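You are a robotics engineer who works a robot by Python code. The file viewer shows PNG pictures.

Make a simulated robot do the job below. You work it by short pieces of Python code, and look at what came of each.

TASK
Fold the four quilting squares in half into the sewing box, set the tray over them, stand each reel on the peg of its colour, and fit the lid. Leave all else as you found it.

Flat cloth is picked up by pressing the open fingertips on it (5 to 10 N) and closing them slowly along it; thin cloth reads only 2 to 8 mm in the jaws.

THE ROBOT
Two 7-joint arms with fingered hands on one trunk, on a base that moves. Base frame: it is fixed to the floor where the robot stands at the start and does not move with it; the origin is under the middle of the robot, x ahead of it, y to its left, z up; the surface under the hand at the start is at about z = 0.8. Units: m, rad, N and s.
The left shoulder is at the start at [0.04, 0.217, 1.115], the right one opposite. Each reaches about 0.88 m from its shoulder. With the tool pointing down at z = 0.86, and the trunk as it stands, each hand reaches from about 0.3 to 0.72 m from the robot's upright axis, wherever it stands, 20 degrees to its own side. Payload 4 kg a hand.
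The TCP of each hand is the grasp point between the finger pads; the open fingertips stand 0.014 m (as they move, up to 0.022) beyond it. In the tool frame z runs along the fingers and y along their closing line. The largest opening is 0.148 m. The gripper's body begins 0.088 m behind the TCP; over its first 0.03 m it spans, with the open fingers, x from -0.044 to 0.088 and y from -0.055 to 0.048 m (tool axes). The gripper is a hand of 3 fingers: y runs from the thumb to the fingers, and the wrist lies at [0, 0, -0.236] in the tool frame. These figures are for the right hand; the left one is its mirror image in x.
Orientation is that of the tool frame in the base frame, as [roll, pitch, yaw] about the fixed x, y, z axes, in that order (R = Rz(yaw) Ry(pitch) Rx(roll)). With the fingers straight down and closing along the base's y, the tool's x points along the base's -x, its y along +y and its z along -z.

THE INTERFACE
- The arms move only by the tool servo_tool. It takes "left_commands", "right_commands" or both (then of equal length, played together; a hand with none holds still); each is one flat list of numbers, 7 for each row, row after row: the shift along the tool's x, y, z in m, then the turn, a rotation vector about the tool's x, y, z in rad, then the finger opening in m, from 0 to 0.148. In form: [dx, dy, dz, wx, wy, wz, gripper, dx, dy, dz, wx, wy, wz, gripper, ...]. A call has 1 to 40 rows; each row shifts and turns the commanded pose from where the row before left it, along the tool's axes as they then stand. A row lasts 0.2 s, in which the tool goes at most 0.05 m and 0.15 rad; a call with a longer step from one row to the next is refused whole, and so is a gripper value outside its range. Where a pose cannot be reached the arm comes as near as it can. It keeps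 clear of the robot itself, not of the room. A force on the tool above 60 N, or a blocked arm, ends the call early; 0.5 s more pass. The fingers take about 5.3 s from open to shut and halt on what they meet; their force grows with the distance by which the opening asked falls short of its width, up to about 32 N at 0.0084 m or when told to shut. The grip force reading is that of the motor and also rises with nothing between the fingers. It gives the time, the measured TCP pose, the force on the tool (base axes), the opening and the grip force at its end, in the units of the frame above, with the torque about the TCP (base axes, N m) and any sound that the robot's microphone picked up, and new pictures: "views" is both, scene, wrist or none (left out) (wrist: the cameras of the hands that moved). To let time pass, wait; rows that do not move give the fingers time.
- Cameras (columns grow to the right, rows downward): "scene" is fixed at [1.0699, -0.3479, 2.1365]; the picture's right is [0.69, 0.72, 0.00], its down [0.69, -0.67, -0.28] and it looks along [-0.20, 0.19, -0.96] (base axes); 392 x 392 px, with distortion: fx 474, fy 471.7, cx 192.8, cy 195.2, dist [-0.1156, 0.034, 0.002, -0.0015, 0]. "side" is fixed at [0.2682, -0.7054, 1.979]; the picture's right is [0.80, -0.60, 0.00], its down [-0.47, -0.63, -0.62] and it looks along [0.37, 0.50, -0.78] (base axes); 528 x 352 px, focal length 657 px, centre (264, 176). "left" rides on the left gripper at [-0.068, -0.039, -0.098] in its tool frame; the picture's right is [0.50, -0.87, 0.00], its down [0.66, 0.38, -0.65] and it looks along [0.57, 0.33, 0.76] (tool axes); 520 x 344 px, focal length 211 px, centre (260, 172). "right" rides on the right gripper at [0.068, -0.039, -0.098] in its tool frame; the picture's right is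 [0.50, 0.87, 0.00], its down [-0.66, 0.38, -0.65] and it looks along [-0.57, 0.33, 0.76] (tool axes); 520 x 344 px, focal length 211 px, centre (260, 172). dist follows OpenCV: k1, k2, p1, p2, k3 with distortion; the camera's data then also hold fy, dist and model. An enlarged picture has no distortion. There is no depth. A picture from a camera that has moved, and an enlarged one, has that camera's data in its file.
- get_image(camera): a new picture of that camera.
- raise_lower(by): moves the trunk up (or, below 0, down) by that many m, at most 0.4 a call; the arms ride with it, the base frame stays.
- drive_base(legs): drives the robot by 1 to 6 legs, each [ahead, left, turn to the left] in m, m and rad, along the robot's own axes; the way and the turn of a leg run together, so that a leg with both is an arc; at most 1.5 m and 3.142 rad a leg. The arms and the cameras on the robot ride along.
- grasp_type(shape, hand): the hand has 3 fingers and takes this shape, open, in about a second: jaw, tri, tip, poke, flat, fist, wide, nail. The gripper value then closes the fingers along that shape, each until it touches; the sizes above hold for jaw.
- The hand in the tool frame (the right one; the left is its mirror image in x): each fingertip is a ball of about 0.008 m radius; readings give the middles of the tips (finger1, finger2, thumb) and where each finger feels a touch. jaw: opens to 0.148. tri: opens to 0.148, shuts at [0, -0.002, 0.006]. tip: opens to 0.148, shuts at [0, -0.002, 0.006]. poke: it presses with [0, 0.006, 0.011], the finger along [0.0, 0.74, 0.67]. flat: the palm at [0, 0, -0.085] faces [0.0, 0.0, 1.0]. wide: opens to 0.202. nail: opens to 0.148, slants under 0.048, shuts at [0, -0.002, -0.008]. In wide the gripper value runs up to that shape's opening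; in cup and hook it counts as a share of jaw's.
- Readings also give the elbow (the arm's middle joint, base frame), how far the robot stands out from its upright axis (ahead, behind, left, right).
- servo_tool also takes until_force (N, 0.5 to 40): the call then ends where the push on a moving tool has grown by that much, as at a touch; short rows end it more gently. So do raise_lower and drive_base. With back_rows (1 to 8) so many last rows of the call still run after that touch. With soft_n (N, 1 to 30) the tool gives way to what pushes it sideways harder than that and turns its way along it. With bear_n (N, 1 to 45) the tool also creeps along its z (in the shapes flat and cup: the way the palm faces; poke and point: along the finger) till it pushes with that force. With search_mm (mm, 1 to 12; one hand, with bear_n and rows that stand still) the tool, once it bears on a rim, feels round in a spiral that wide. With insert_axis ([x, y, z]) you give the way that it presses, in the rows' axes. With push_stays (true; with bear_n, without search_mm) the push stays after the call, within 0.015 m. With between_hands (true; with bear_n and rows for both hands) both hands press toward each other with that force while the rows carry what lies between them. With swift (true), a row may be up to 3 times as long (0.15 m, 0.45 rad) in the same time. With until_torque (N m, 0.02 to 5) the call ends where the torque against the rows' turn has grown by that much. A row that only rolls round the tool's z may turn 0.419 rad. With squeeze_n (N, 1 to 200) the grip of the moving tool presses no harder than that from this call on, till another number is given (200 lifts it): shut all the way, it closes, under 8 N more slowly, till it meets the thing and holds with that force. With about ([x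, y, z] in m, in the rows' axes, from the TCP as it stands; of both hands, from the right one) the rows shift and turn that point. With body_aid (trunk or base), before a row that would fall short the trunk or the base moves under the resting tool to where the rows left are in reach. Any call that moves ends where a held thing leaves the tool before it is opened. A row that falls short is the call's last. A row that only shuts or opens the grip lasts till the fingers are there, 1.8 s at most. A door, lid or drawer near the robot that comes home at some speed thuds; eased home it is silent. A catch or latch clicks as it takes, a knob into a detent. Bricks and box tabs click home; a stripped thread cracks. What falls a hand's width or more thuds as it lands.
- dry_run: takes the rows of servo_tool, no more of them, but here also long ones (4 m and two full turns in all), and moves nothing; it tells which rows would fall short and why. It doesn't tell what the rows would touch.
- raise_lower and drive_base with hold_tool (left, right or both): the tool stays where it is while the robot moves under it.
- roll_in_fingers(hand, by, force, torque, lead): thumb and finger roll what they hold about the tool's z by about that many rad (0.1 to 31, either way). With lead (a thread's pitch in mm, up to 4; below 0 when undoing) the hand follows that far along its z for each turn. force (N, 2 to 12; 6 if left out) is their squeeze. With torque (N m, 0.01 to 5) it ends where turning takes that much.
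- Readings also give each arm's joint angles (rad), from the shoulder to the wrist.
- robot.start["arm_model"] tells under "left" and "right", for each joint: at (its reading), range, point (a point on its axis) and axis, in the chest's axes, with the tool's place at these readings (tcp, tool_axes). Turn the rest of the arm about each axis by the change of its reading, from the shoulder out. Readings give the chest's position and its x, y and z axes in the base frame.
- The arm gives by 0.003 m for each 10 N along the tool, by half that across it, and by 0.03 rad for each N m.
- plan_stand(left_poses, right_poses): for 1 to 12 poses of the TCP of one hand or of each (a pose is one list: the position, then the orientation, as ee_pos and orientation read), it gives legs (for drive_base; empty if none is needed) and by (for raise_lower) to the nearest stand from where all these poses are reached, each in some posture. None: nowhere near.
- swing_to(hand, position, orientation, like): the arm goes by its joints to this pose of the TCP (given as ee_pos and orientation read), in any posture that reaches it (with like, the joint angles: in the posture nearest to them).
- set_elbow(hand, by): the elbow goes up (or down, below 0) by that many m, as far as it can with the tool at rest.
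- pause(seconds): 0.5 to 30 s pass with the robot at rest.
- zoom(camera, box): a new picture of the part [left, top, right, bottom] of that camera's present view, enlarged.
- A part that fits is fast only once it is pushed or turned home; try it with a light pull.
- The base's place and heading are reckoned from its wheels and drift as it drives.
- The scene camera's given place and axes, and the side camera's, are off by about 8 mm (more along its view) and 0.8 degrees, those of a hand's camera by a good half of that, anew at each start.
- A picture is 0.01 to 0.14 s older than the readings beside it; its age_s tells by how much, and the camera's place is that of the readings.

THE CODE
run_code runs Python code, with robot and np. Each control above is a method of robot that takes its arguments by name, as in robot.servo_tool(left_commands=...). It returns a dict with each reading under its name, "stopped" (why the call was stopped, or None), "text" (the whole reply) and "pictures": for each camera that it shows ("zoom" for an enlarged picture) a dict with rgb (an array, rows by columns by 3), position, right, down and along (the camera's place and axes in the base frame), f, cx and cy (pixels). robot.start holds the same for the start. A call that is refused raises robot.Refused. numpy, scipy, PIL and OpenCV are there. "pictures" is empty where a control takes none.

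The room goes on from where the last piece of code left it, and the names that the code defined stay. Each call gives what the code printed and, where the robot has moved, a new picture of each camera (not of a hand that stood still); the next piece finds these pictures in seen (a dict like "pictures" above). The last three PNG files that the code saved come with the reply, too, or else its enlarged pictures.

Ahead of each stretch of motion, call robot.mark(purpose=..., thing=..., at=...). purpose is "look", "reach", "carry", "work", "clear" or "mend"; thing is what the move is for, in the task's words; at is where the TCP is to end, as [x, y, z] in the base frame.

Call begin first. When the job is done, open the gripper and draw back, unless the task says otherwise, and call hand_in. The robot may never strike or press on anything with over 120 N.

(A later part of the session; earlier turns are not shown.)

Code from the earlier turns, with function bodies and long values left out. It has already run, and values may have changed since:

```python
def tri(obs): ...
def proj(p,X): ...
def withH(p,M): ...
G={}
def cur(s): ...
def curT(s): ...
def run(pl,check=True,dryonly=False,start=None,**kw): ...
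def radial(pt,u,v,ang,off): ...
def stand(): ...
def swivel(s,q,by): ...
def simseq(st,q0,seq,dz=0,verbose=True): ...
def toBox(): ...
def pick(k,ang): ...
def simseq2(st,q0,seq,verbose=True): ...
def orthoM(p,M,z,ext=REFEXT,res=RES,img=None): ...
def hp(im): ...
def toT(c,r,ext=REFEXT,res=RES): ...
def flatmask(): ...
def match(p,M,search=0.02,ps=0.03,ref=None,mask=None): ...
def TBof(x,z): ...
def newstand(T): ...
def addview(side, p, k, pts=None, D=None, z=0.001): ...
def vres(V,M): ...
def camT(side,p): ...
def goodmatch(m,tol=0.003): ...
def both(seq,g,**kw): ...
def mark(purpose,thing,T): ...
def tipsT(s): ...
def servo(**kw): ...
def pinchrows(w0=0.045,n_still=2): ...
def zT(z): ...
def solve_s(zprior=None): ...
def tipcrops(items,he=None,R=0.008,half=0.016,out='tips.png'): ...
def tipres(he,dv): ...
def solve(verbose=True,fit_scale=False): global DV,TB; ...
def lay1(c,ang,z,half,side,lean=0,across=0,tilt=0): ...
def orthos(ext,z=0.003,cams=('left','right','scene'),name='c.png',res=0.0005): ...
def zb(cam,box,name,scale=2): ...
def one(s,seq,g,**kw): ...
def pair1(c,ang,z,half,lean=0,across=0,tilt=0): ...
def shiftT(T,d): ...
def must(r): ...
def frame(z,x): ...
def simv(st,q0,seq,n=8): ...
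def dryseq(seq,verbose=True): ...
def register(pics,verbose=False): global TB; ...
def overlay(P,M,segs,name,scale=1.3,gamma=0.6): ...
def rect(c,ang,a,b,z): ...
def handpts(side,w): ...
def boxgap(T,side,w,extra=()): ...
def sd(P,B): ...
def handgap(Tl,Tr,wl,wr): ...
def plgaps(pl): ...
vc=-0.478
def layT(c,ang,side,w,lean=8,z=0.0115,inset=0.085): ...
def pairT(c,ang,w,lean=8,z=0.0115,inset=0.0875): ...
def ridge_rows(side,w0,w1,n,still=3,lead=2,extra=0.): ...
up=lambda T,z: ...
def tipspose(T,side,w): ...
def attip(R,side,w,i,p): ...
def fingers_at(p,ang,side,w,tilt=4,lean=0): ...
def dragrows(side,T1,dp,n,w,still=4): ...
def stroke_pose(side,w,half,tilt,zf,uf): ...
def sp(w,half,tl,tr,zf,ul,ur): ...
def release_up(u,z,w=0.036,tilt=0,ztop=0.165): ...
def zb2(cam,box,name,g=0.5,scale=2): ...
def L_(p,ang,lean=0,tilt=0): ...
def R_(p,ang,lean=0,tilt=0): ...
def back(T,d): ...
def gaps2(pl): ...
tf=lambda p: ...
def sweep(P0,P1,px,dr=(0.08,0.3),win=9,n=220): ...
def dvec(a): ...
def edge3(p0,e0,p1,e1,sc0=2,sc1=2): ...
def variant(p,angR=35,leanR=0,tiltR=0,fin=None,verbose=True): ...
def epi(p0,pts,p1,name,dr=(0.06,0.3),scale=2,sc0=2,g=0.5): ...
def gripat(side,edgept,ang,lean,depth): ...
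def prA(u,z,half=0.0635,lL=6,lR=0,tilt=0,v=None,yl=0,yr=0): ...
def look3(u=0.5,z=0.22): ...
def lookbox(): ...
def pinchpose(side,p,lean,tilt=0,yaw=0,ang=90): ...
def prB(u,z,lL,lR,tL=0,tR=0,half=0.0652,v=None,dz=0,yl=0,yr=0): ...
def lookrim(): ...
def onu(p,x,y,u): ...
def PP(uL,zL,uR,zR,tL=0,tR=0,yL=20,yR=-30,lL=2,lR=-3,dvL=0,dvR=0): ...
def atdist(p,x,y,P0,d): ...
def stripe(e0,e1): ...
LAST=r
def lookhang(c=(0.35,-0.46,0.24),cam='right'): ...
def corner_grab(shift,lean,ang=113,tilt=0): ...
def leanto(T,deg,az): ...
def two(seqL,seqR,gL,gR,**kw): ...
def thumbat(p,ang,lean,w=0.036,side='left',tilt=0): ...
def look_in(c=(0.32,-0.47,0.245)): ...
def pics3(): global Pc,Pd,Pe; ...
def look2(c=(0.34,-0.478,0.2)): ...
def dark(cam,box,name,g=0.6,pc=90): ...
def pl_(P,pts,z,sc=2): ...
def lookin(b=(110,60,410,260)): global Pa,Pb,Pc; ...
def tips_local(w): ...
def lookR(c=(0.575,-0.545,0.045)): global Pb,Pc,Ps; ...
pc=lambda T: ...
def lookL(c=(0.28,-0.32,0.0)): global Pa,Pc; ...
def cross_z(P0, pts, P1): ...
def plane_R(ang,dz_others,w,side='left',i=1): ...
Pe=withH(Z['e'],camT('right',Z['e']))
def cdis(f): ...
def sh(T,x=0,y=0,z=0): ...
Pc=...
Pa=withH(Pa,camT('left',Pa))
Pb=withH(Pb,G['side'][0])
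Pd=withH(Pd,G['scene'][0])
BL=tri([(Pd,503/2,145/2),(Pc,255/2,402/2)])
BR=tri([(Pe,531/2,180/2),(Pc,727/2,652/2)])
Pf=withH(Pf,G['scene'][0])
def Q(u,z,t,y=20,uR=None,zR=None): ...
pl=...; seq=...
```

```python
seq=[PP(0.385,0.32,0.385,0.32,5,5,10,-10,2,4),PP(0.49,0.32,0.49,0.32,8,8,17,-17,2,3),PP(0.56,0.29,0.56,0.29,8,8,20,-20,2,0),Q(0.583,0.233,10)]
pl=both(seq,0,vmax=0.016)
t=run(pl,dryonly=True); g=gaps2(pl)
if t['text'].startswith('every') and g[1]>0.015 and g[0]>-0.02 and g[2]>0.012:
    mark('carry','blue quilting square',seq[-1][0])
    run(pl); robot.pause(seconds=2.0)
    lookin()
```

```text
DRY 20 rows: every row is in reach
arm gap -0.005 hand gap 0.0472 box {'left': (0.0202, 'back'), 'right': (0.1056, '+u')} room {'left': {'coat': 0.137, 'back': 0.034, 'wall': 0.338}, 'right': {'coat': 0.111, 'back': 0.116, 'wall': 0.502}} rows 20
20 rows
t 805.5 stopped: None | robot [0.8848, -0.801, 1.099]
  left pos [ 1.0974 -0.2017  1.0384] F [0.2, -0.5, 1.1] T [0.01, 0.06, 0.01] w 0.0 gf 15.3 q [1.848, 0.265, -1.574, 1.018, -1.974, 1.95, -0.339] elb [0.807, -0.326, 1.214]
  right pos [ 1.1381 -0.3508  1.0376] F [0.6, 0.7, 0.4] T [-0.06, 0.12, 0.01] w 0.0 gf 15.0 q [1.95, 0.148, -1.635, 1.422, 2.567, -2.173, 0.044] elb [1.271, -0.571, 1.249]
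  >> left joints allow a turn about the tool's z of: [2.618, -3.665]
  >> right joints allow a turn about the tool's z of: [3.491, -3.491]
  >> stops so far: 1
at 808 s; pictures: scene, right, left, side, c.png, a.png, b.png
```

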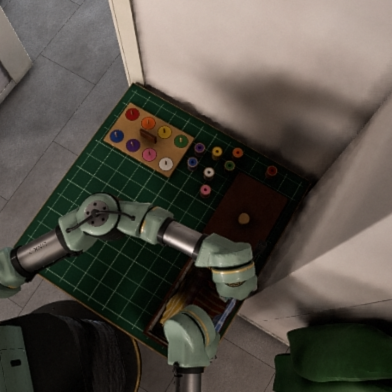

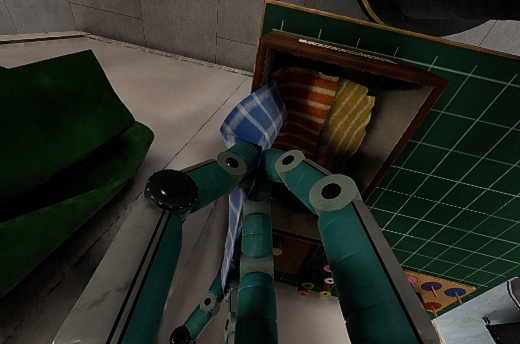

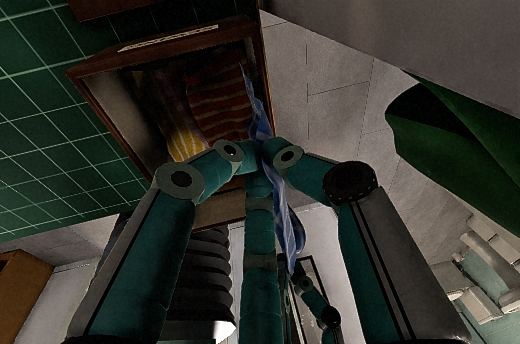

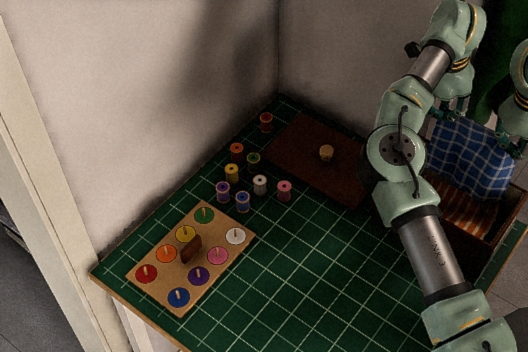

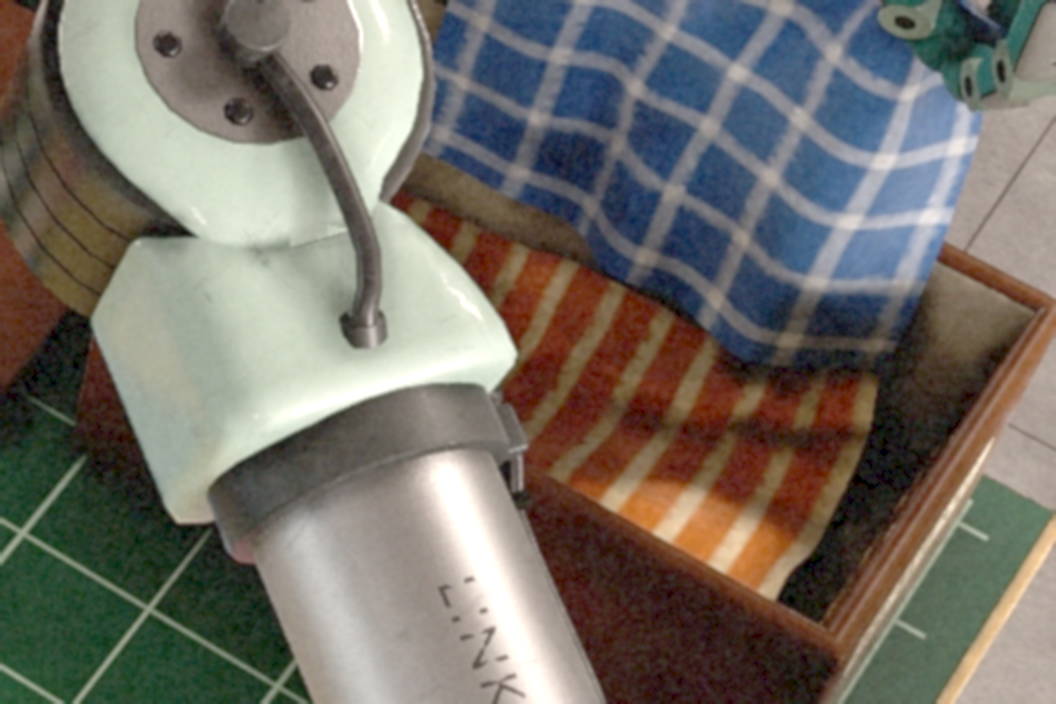

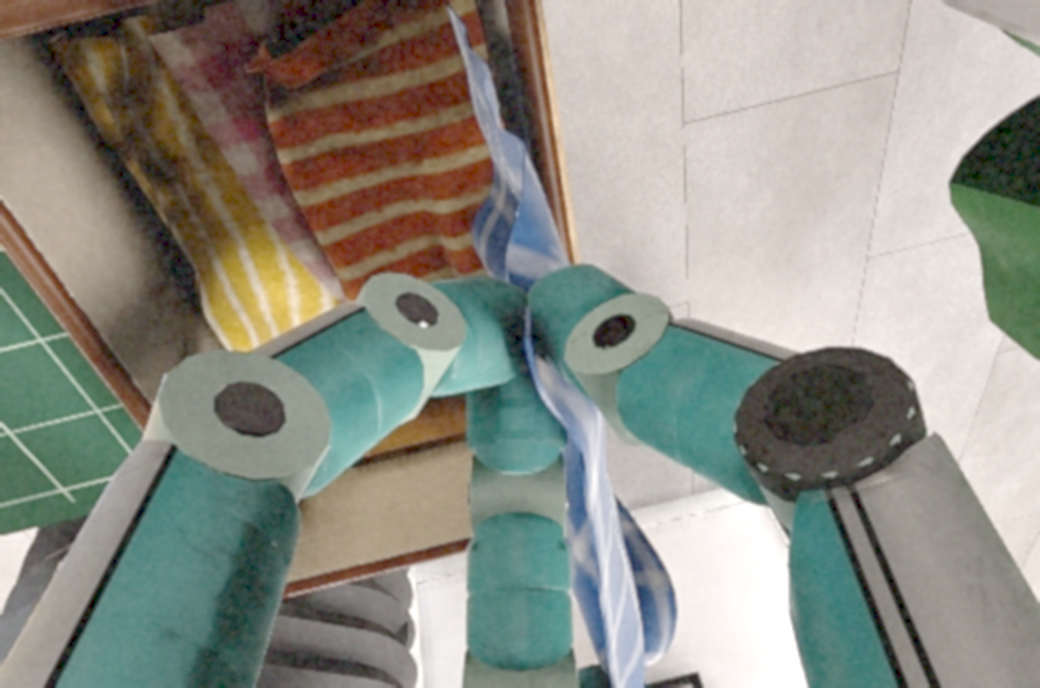

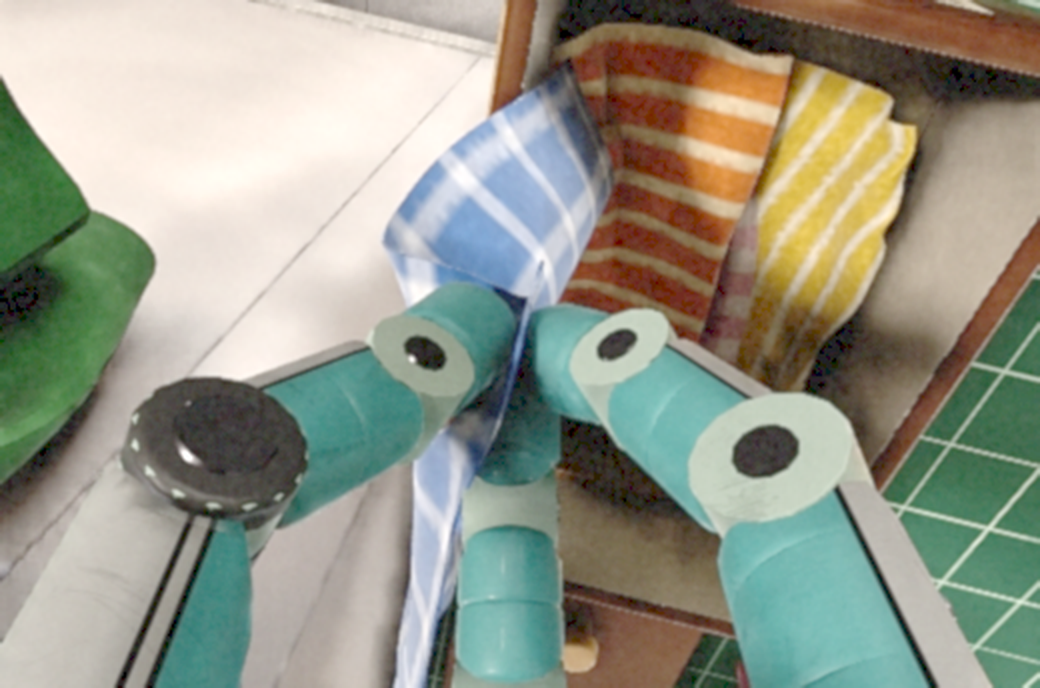

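```python
print(tri([(Pa,447/2,8/2),(Pc,424/2,152/2)]),tri([(Pb,568/2,58/2),(Pc,892/2,367/2)]))
bot=[(424,152),(500,192),(565,222),(585,240),(595,268),(650,295),(700,325),(745,362),(790,370),(892,367)]
edge3(Pb,[(585,100),(605,140),(612,175),(600,215),(580,262)],Pc,bot)
edge3(Pa,[(460,55),(472,110),(492,165),(490,195),(472,230),(485,270)],Pc,bot)
```

```text
(array([ 0.5885, -0.3925,  0.0519]), [0.0033, 0.0033]) (array([ 0.5929, -0.568 ,  0.0662]), [0.0007, 0.0007])
[585. 100.] [837. 369.] [ 0.5841 -0.5539  0.062 ] 0.0
[605. 140.] [790. 370.] [ 0.5736 -0.5418  0.0625] 0.0001
[612. 175.] [751. 363.] [ 0.5678 -0.53    0.0631] 0.0
[600. 215.] [711. 334.] [ 0.5684 -0.5144  0.0659] 0.0001
[580. 262.] [656. 299.] [ 0.5712 -0.4926  0.0652] 0.0
[460.  55.] [446. 164.] [ 0.5877 -0.4047  0.0557] 0.0002
[472. 110.] [497. 190.] [ 0.5876 -0.4247  0.056 ] 0.0002
[492. 165.] [560. 220.] [ 0.5905 -0.4482  0.0547] 0.0
[490. 195.] [590. 254.] [ 0.5872 -0.4629  0.0501] 0.0
[472. 230.] [604. 272.] [ 0.5764 -0.4721  0.0582] 0.0001
[485. 270.] [660. 301.] [ 0.5776 -0.493   0.0574] 0.0001
at 808 s; pictures: none, as the robot has not moved
```

```python
seq=[Q(0.586,0.209,10,uR=0.593,zR=0.201),Q(0.569,0.189,9,uR=0.574,zR=0.181),Q(0.542,0.165,5,uR=0.544,zR=0.159)]
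pl=both(seq,0,vmax=0.009)
t=run(pl,dryonly=True); g=gaps2(pl)
if t['text'].startswith('every') and g[1]>0.015 and g[0]>-0.02 and g[2]>0.012:
    mark('work','blue quilting square',seq[-1][0])
    run(pl)
    lookin((110,30,410,230))
```

```text
DRY 13 rows: every row is in reach
arm gap -0.008 hand gap 0.0475 box {'left': (0.0179, 'back'), 'right': (0.0459, '-v')} room {'left': {'coat': 0.135, 'back': 0.031, 'wall': 0.338}, 'right': {'coat': 0.101, 'back': 0.112, 'wall': 0.501}} rows 13
13 rows
t 814.4 stopped: None | robot [0.8848, -0.801, 1.099]
  left pos [ 1.0573 -0.2141  0.9702] F [0.5, 0.2, 0.9] T [-0.07, 0.1, 0.0] w 0.0 gf 14.8 q [1.754, 0.386, -1.599, 1.251, -2.004, 1.897, -0.208] elb [0.768, -0.3091, 1.178]
  right pos [ 1.1011 -0.3617  0.9644] F [0.8, 0.2, 0.3] T [0.02, 0.15, 0.0] w 0.0 gf 14.3 q [1.791, 0.147, -1.604, 1.532, 2.433, -2.051, 0.105] elb [1.278, -0.555, 1.194]
  >> left joints allow a turn about the tool's z of: [2.793, -3.665]
  >> right joints allow a turn about the tool's z of: [3.665, -3.665]
  >> stops so far: 1
at 815 s; pictures: scene, right, left, side, c.png, a.png, b.png
```

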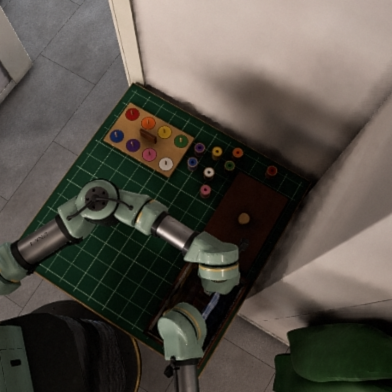

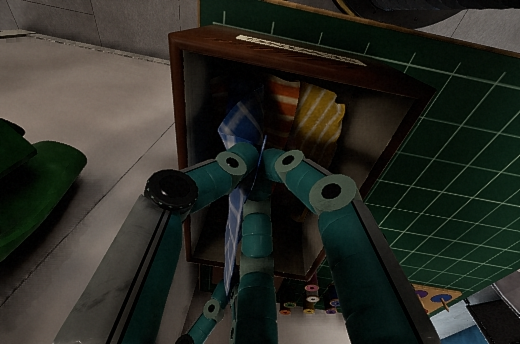

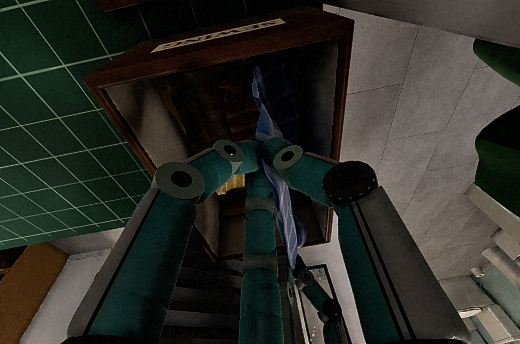

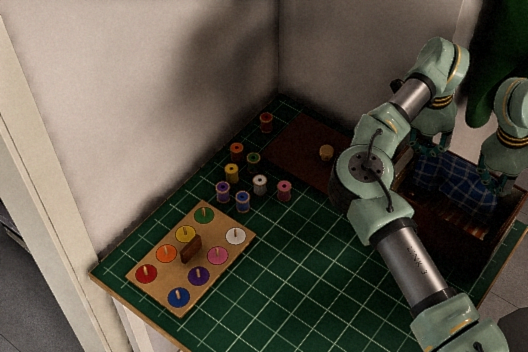

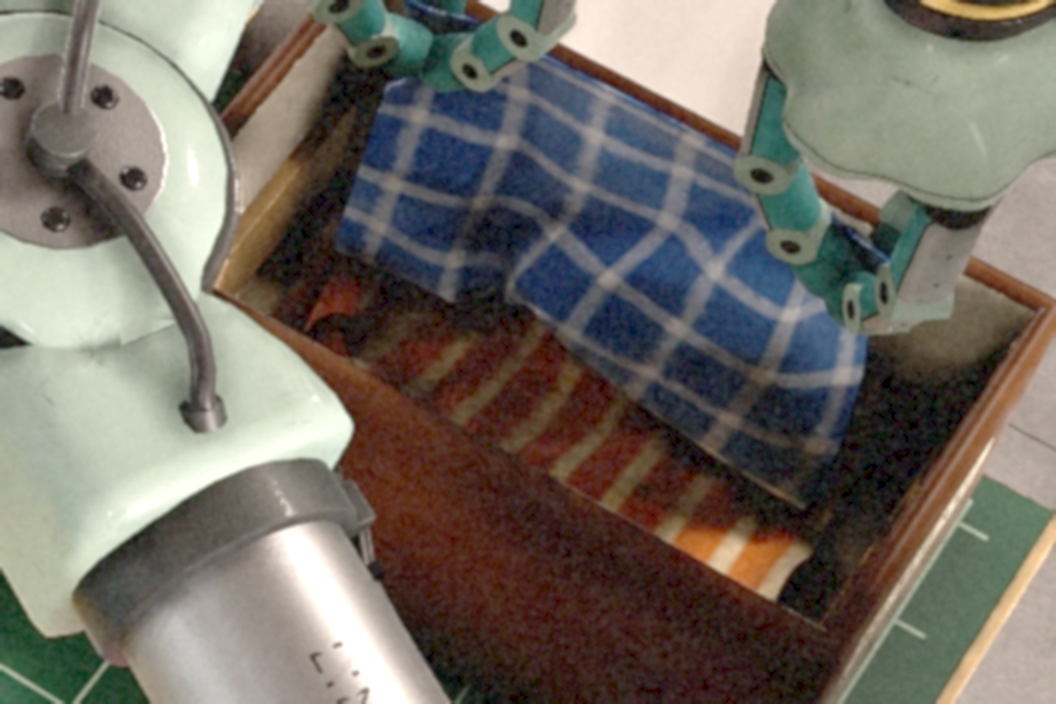

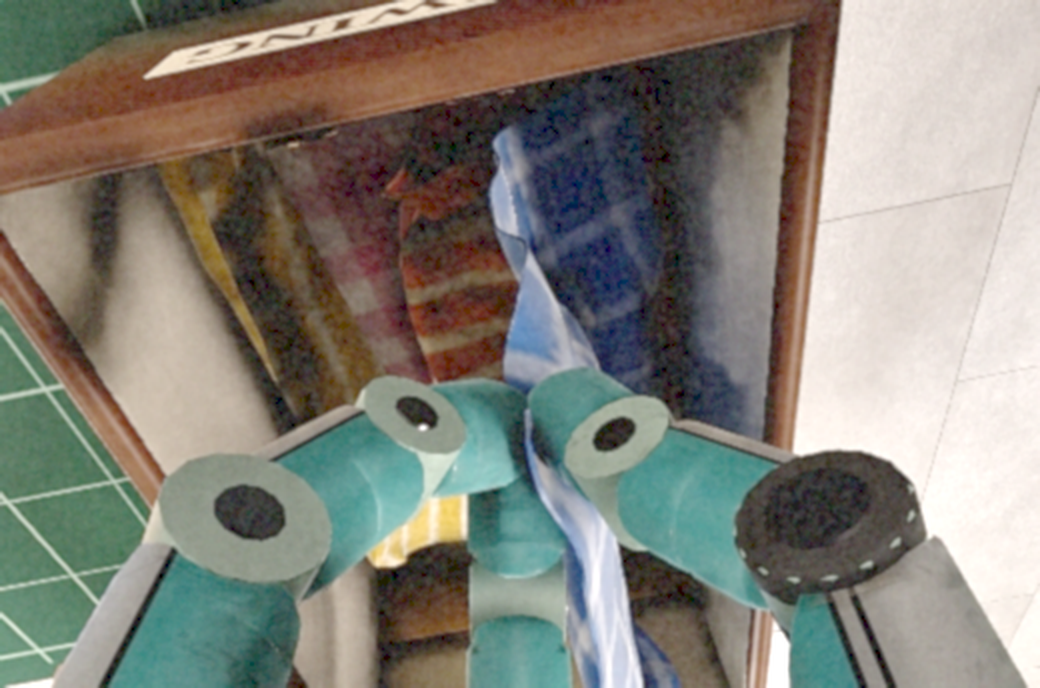

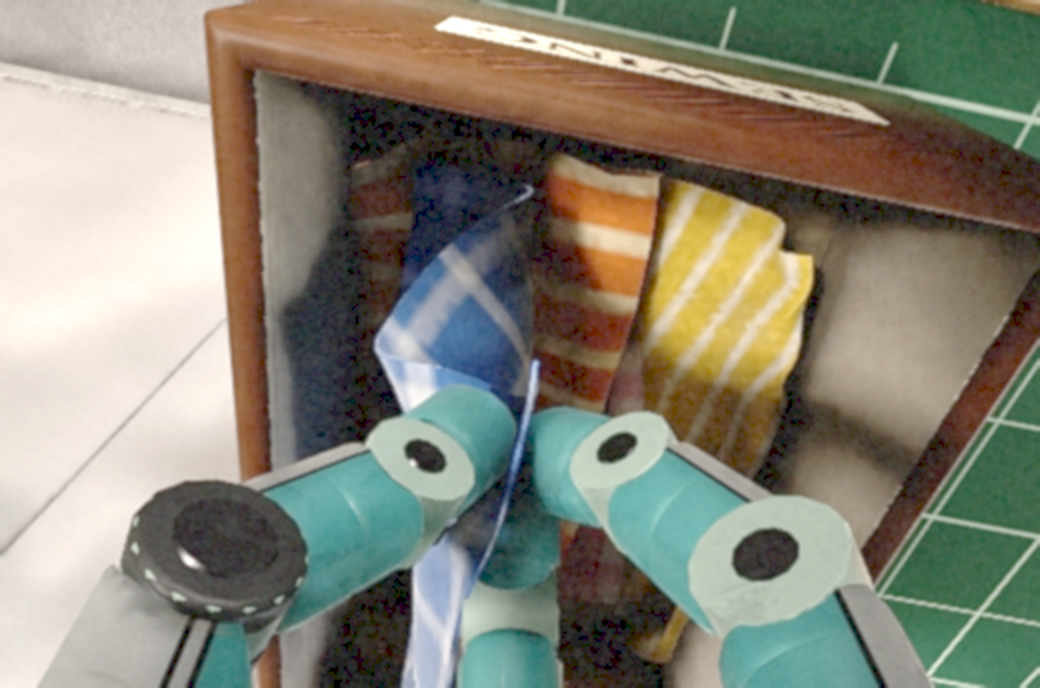

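```python
for z in (0.025,0.035):
    print(z); print(pl_(Pa,[(630,85),(655,200),(660,270),(640,380),(500,135)],z)); print(pl_(Pb,[(415,168),(408,270),(500,170),(530,190),(350,175)],z))
print(tri([(Pa,500/2,135/2),(Pc,337/2,250/2)]),tri([(Pb,530/2,190/2),(Pc,803/2,507/2)]))
Pa_=dark('left',(230,40,340,170),'a'); Pb_=dark('right',(190,50,300,150),'b')
```

```text
0.025
[[0.588, -0.384, 0.025], [0.594, -0.42, 0.025], [0.594, -0.445, 0.025], [0.585, -0.49, 0.025], [0.547, -0.391, 0.025]]
[[0.586, -0.565, 0.025], [0.586, -0.532, 0.025], [0.56, -0.569, 0.025], [0.55, -0.565, 0.025], [0.606, -0.559, 0.025]]
0.035
[[0.586, -0.382, 0.035], [0.591, -0.416, 0.035], [0.592, -0.44, 0.035], [0.583, -0.483, 0.035], [0.547, -0.388, 0.035]]
[[0.584, -0.567, 0.035], [0.584, -0.536, 0.035], [0.559, -0.572, 0.035], [0.55, -0.568, 0.035], [0.604, -0.562, 0.035]]
(array([ 0.5472, -0.388 ,  0.0343]), [0.0002, 0.0002]) (array([ 0.5496, -0.5669,  0.0314]), [0.0002, 0.0002])
at 818 s; pictures: a.png, b.png
```

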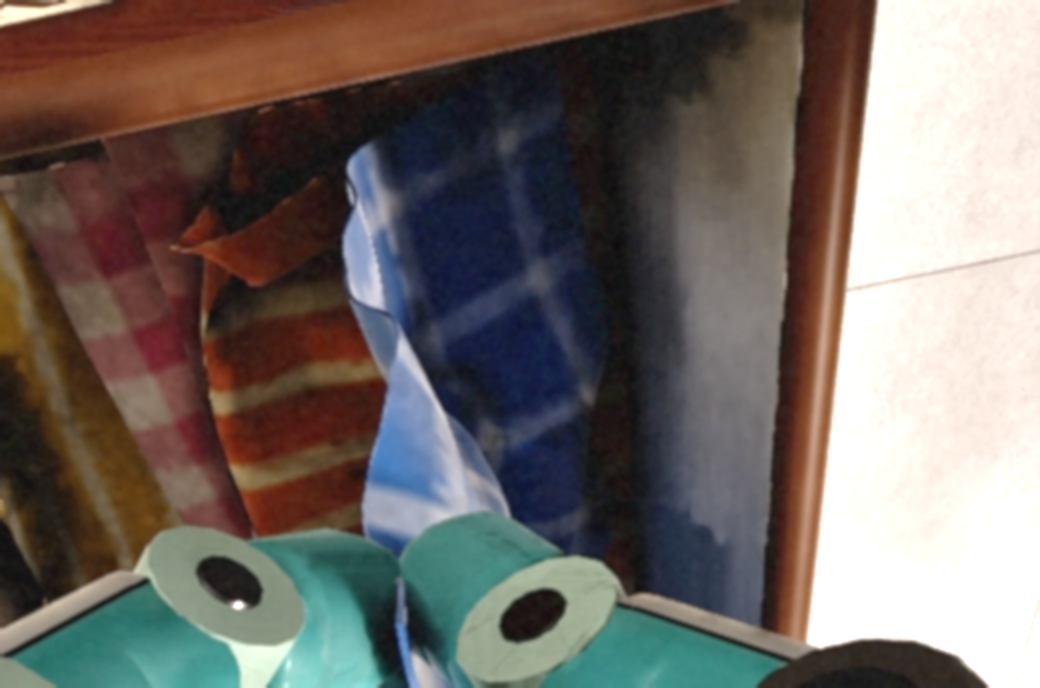

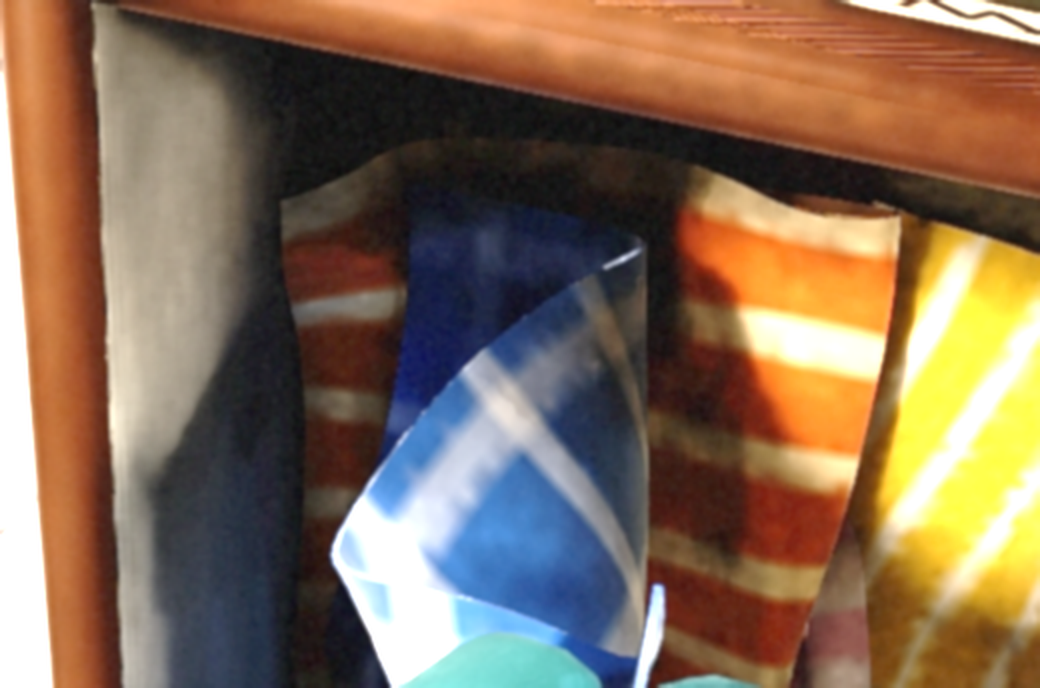

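```python
seq=[Q(0.51,0.141,-2,zR=0.136),Q(0.481,0.117,-10,zR=0.112),Q(0.483,0.106,-12,zR=0.101)]
pl=both(seq,0,vmax=0.009)
t=run(pl,dryonly=True); g=gaps2(pl)
if t['text'].startswith('every') and g[1]>0.015 and g[0]>-0.022 and g[2]>0.003:
    run(pl)
    lookin((130,30,430,230))
```

```text
DRY 12 rows: every row is in reach
arm gap -0.008 hand gap 0.0474 box {'left': (0.0057, '-u'), 'right': (0.005, '-u')} room {'left': {'coat': 0.154, 'back': 0.059, 'wall': 0.338}, 'right': {'coat': 0.099, 'back': 0.126, 'wall': 0.501}} rows 12
12 rows
t 821.0 stopped: None | robot [0.8848, -0.801, 1.099]
  left pos [ 1.0014 -0.2297  0.912 ] F [0.9, -0.4, 1.3] T [0.04, 0.11, -0.02] w 0.0 gf 14.7 q [1.745, 0.339, -1.808, 1.218, -2.014, 2.061, -0.312] elb [0.785, -0.311, 1.17]
  right pos [ 1.0444 -0.378   0.9067] F [-0.2, 0.0, 0.5] T [0.08, -0.02, -0.01] w 0.0 gf 14.9 q [1.585, 0.162, -1.508, 1.55, 2.382, -1.89, 0.023] elb [1.287, -0.551, 1.122]
  >> left joints allow a turn about the tool's z of: [2.618, -3.665]
  >> right joints allow a turn about the tool's z of: [3.665, -3.665]
  >> stops so far: 1
at 822 s; pictures: scene, right, left, side, c.png, a.png, b.png
```

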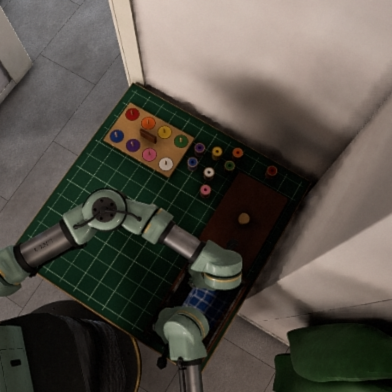

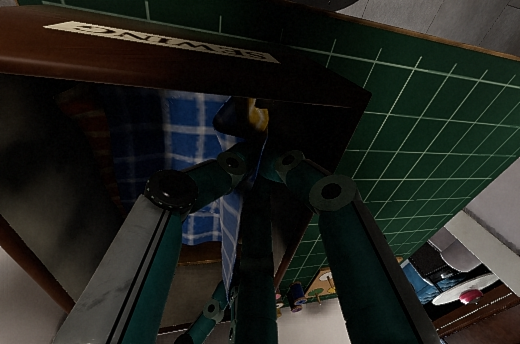

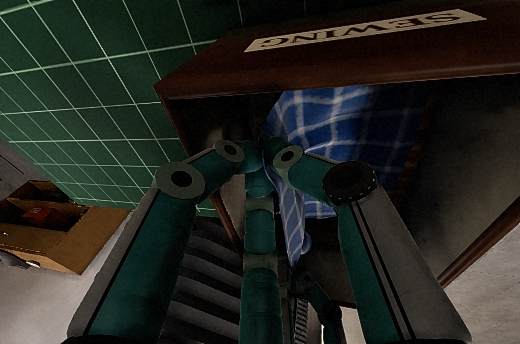

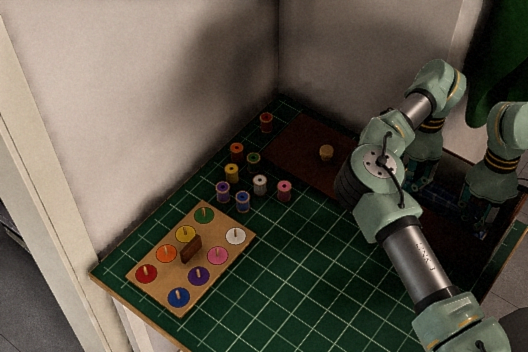

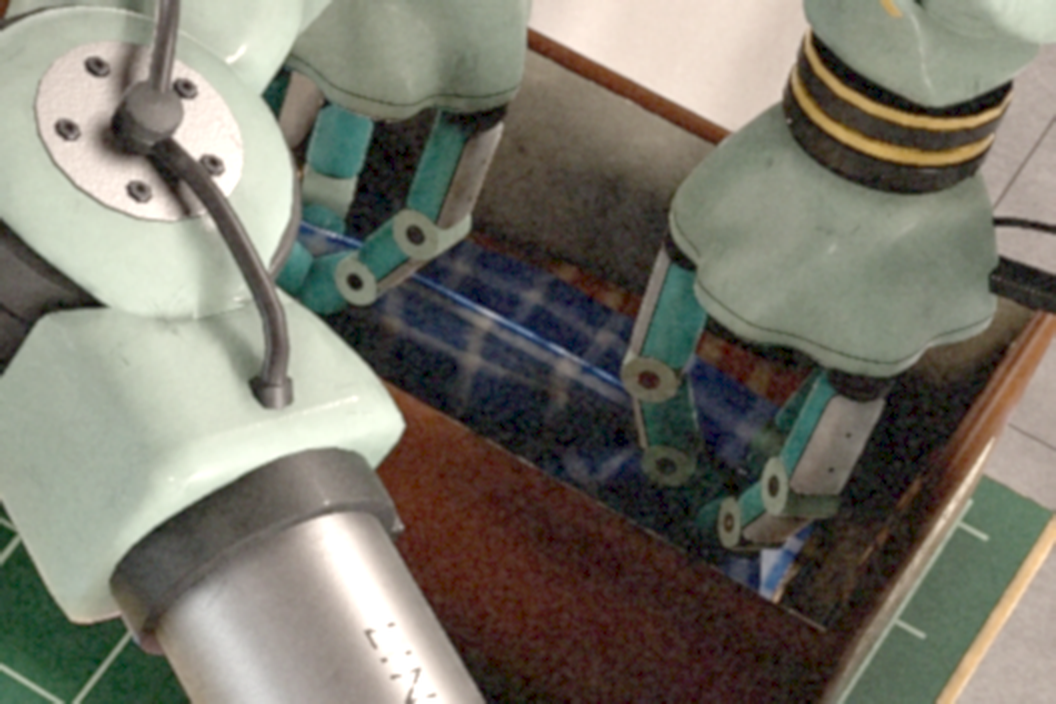

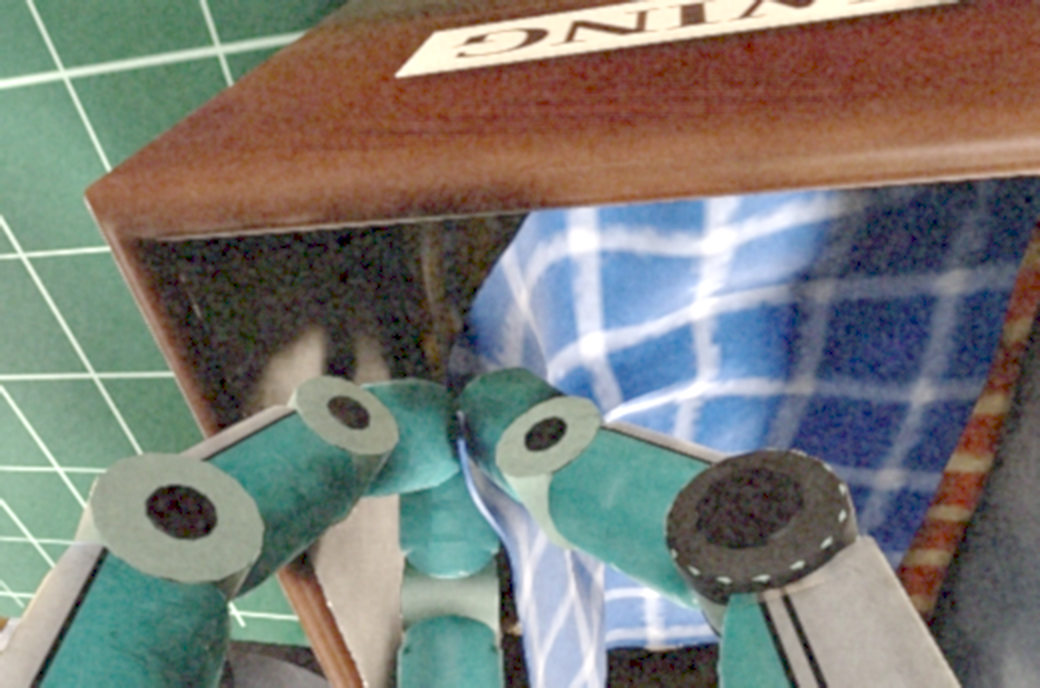

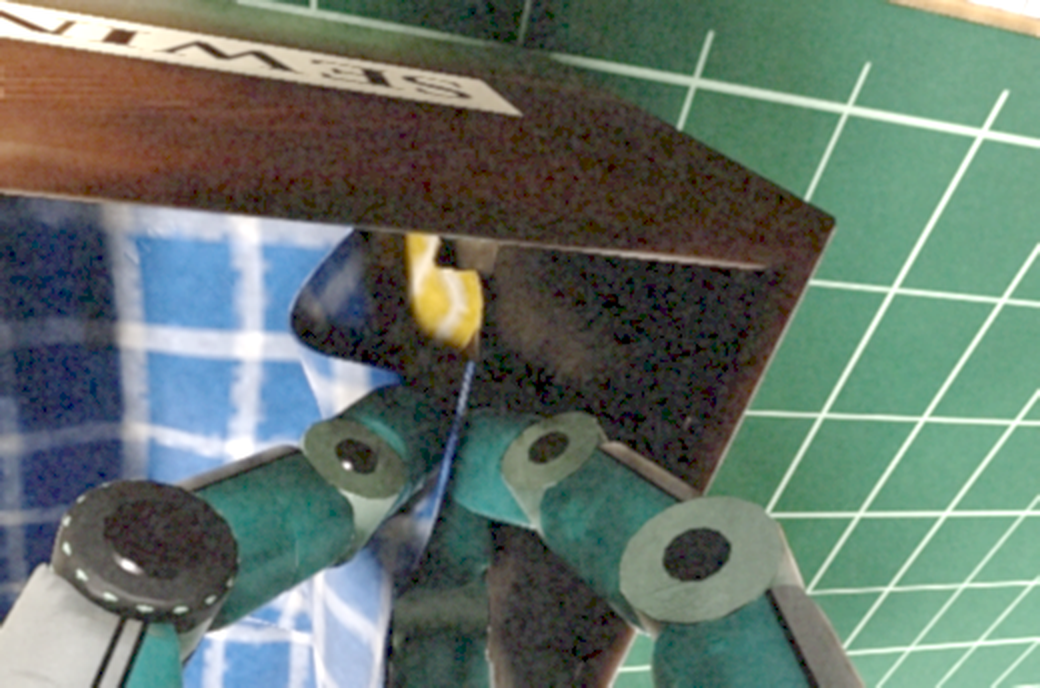

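```python
for z in (0.025,0.035):
    print(z); print(pl_(Pa,[(1010,290),(945,280),(820,295),(707,305),(592,345),(715,240),(583,238),(530,212)],z)); print(pl_(Pb,[(130,330),(250,340),(355,230),(245,230),(115,215)],z))
Pa_=dark('left',(200,50,470,230),'a',g=0.5,pc=97); Pb_=dark('right',(50,60,300,260),'b',g=0.5,pc=97)
```

```text
0.025
[[0.589, -0.42, 0.025], [0.576, -0.417, 0.025], [0.55, -0.42, 0.025], [0.524, -0.421, 0.025], [0.495, -0.432, 0.025], [0.525, -0.404, 0.025], [0.494, -0.401, 0.025], [0.482, -0.394, 0.025]]
[[0.542, -0.539, 0.025], [0.514, -0.538, 0.025], [0.49, -0.569, 0.025], [0.515, -0.566, 0.025], [0.543, -0.567, 0.025]]
0.035
[[0.585, -0.415, 0.035], [0.572, -0.412, 0.035], [0.548, -0.414, 0.035], [0.524, -0.415, 0.035], [0.496, -0.426, 0.035], [0.524, -0.399, 0.035], [0.495, -0.397, 0.035], [0.484, -0.39, 0.035]]
[[0.541, -0.544, 0.035], [0.514, -0.543, 0.035], [0.492, -0.572, 0.035], [0.515, -0.57, 0.035], [0.541, -0.57, 0.035]]
at 826 s; pictures: a.png, b.png
```

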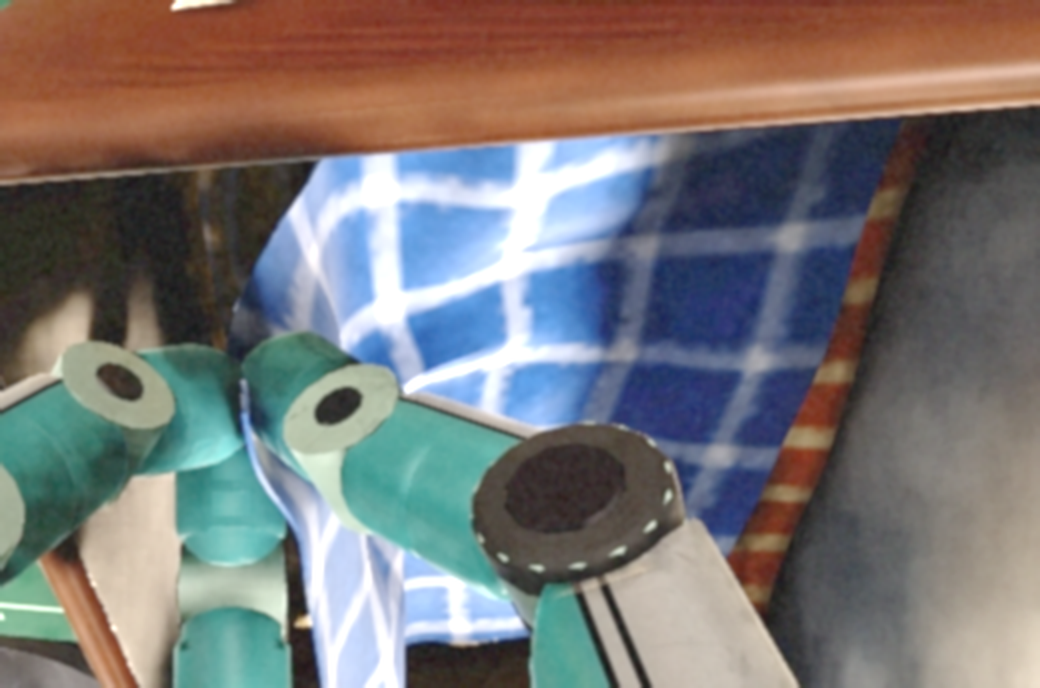

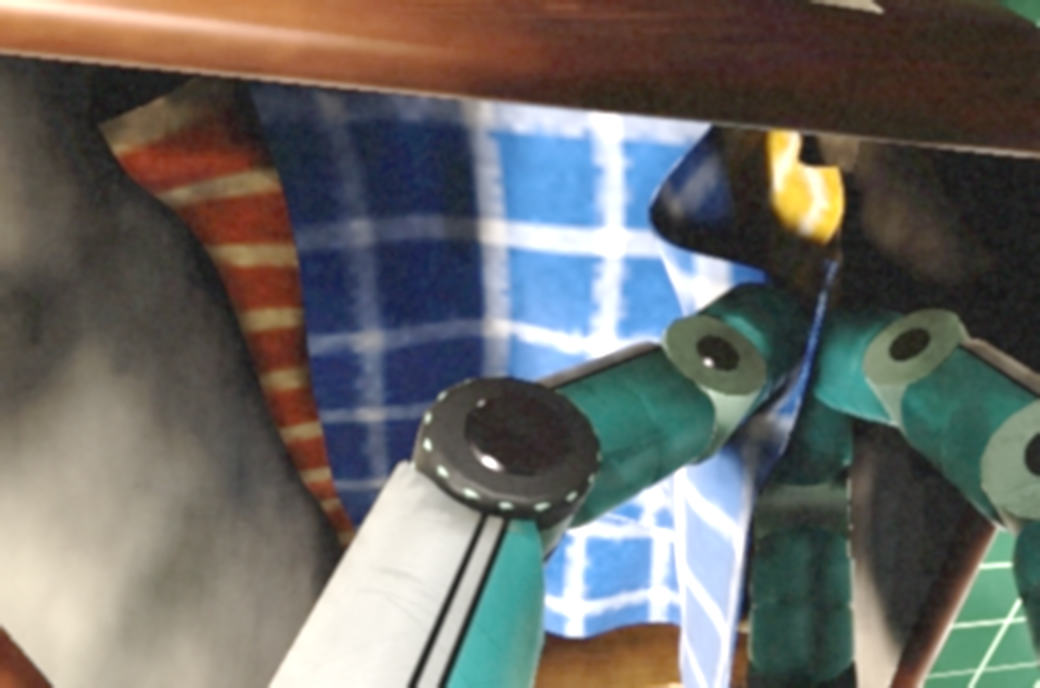

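```python
seq=[Q(0.505,0.098,-10,zR=0.094),Q(0.535,0.086,-2,26,zR=0.084),Q(0.553,0.071,8,28),Q(0.555,0.058,13,28)]
pl=both(seq,0,vmax=0.009)
t=run(pl,dryonly=True); g=gaps2(pl)
if t['text'].startswith('every') and g[1]>0.012 and g[0]>-0.024 and g[2]>0.002:
    run(pl,until_force=8)
    lookin((100,60,420,270))
```

```text
DRY 13 rows: every row is in reach
arm gap -0.013 hand gap 0.0454 box {'left': (0.0073, '-u'), 'right': (0.0079, '-u')} room {'left': {'coat': 0.14, 'back': 0.047, 'wall': 0.337}, 'right': {'coat': 0.093, 'back': 0.117, 'wall': 0.501}} rows 13
13 rows
t 833.1 stopped: None | robot [0.8848, -0.801, 1.099]
  left pos [ 1.0697 -0.21    0.8631] F [0.3, -0.9, 0.6] T [0.04, 0.08, 0.03] w 0.0 gf 15.1 q [1.51, 0.452, -1.525, 1.372, -2.1, 1.606, 0.101] elb [0.746, -0.301, 1.096]
  right pos [ 1.1108 -0.3578  0.8622] F [0.9, 1.1, 0.1] T [-0.08, 0.19, 0.01] w 0.0 gf 14.5 q [1.634, 0.108, -1.724, 1.585, 2.133, -1.962, 0.29] elb [1.27, -0.542, 1.134]
  >> left joints allow a turn about the tool's z of: [3.142, -3.316]
  >> right joints allow a turn about the tool's z of: [3.316, -3.665]
  >> stops so far: 1
at 834 s; pictures: scene, right, left, side, c.png, a.png, b.png
```

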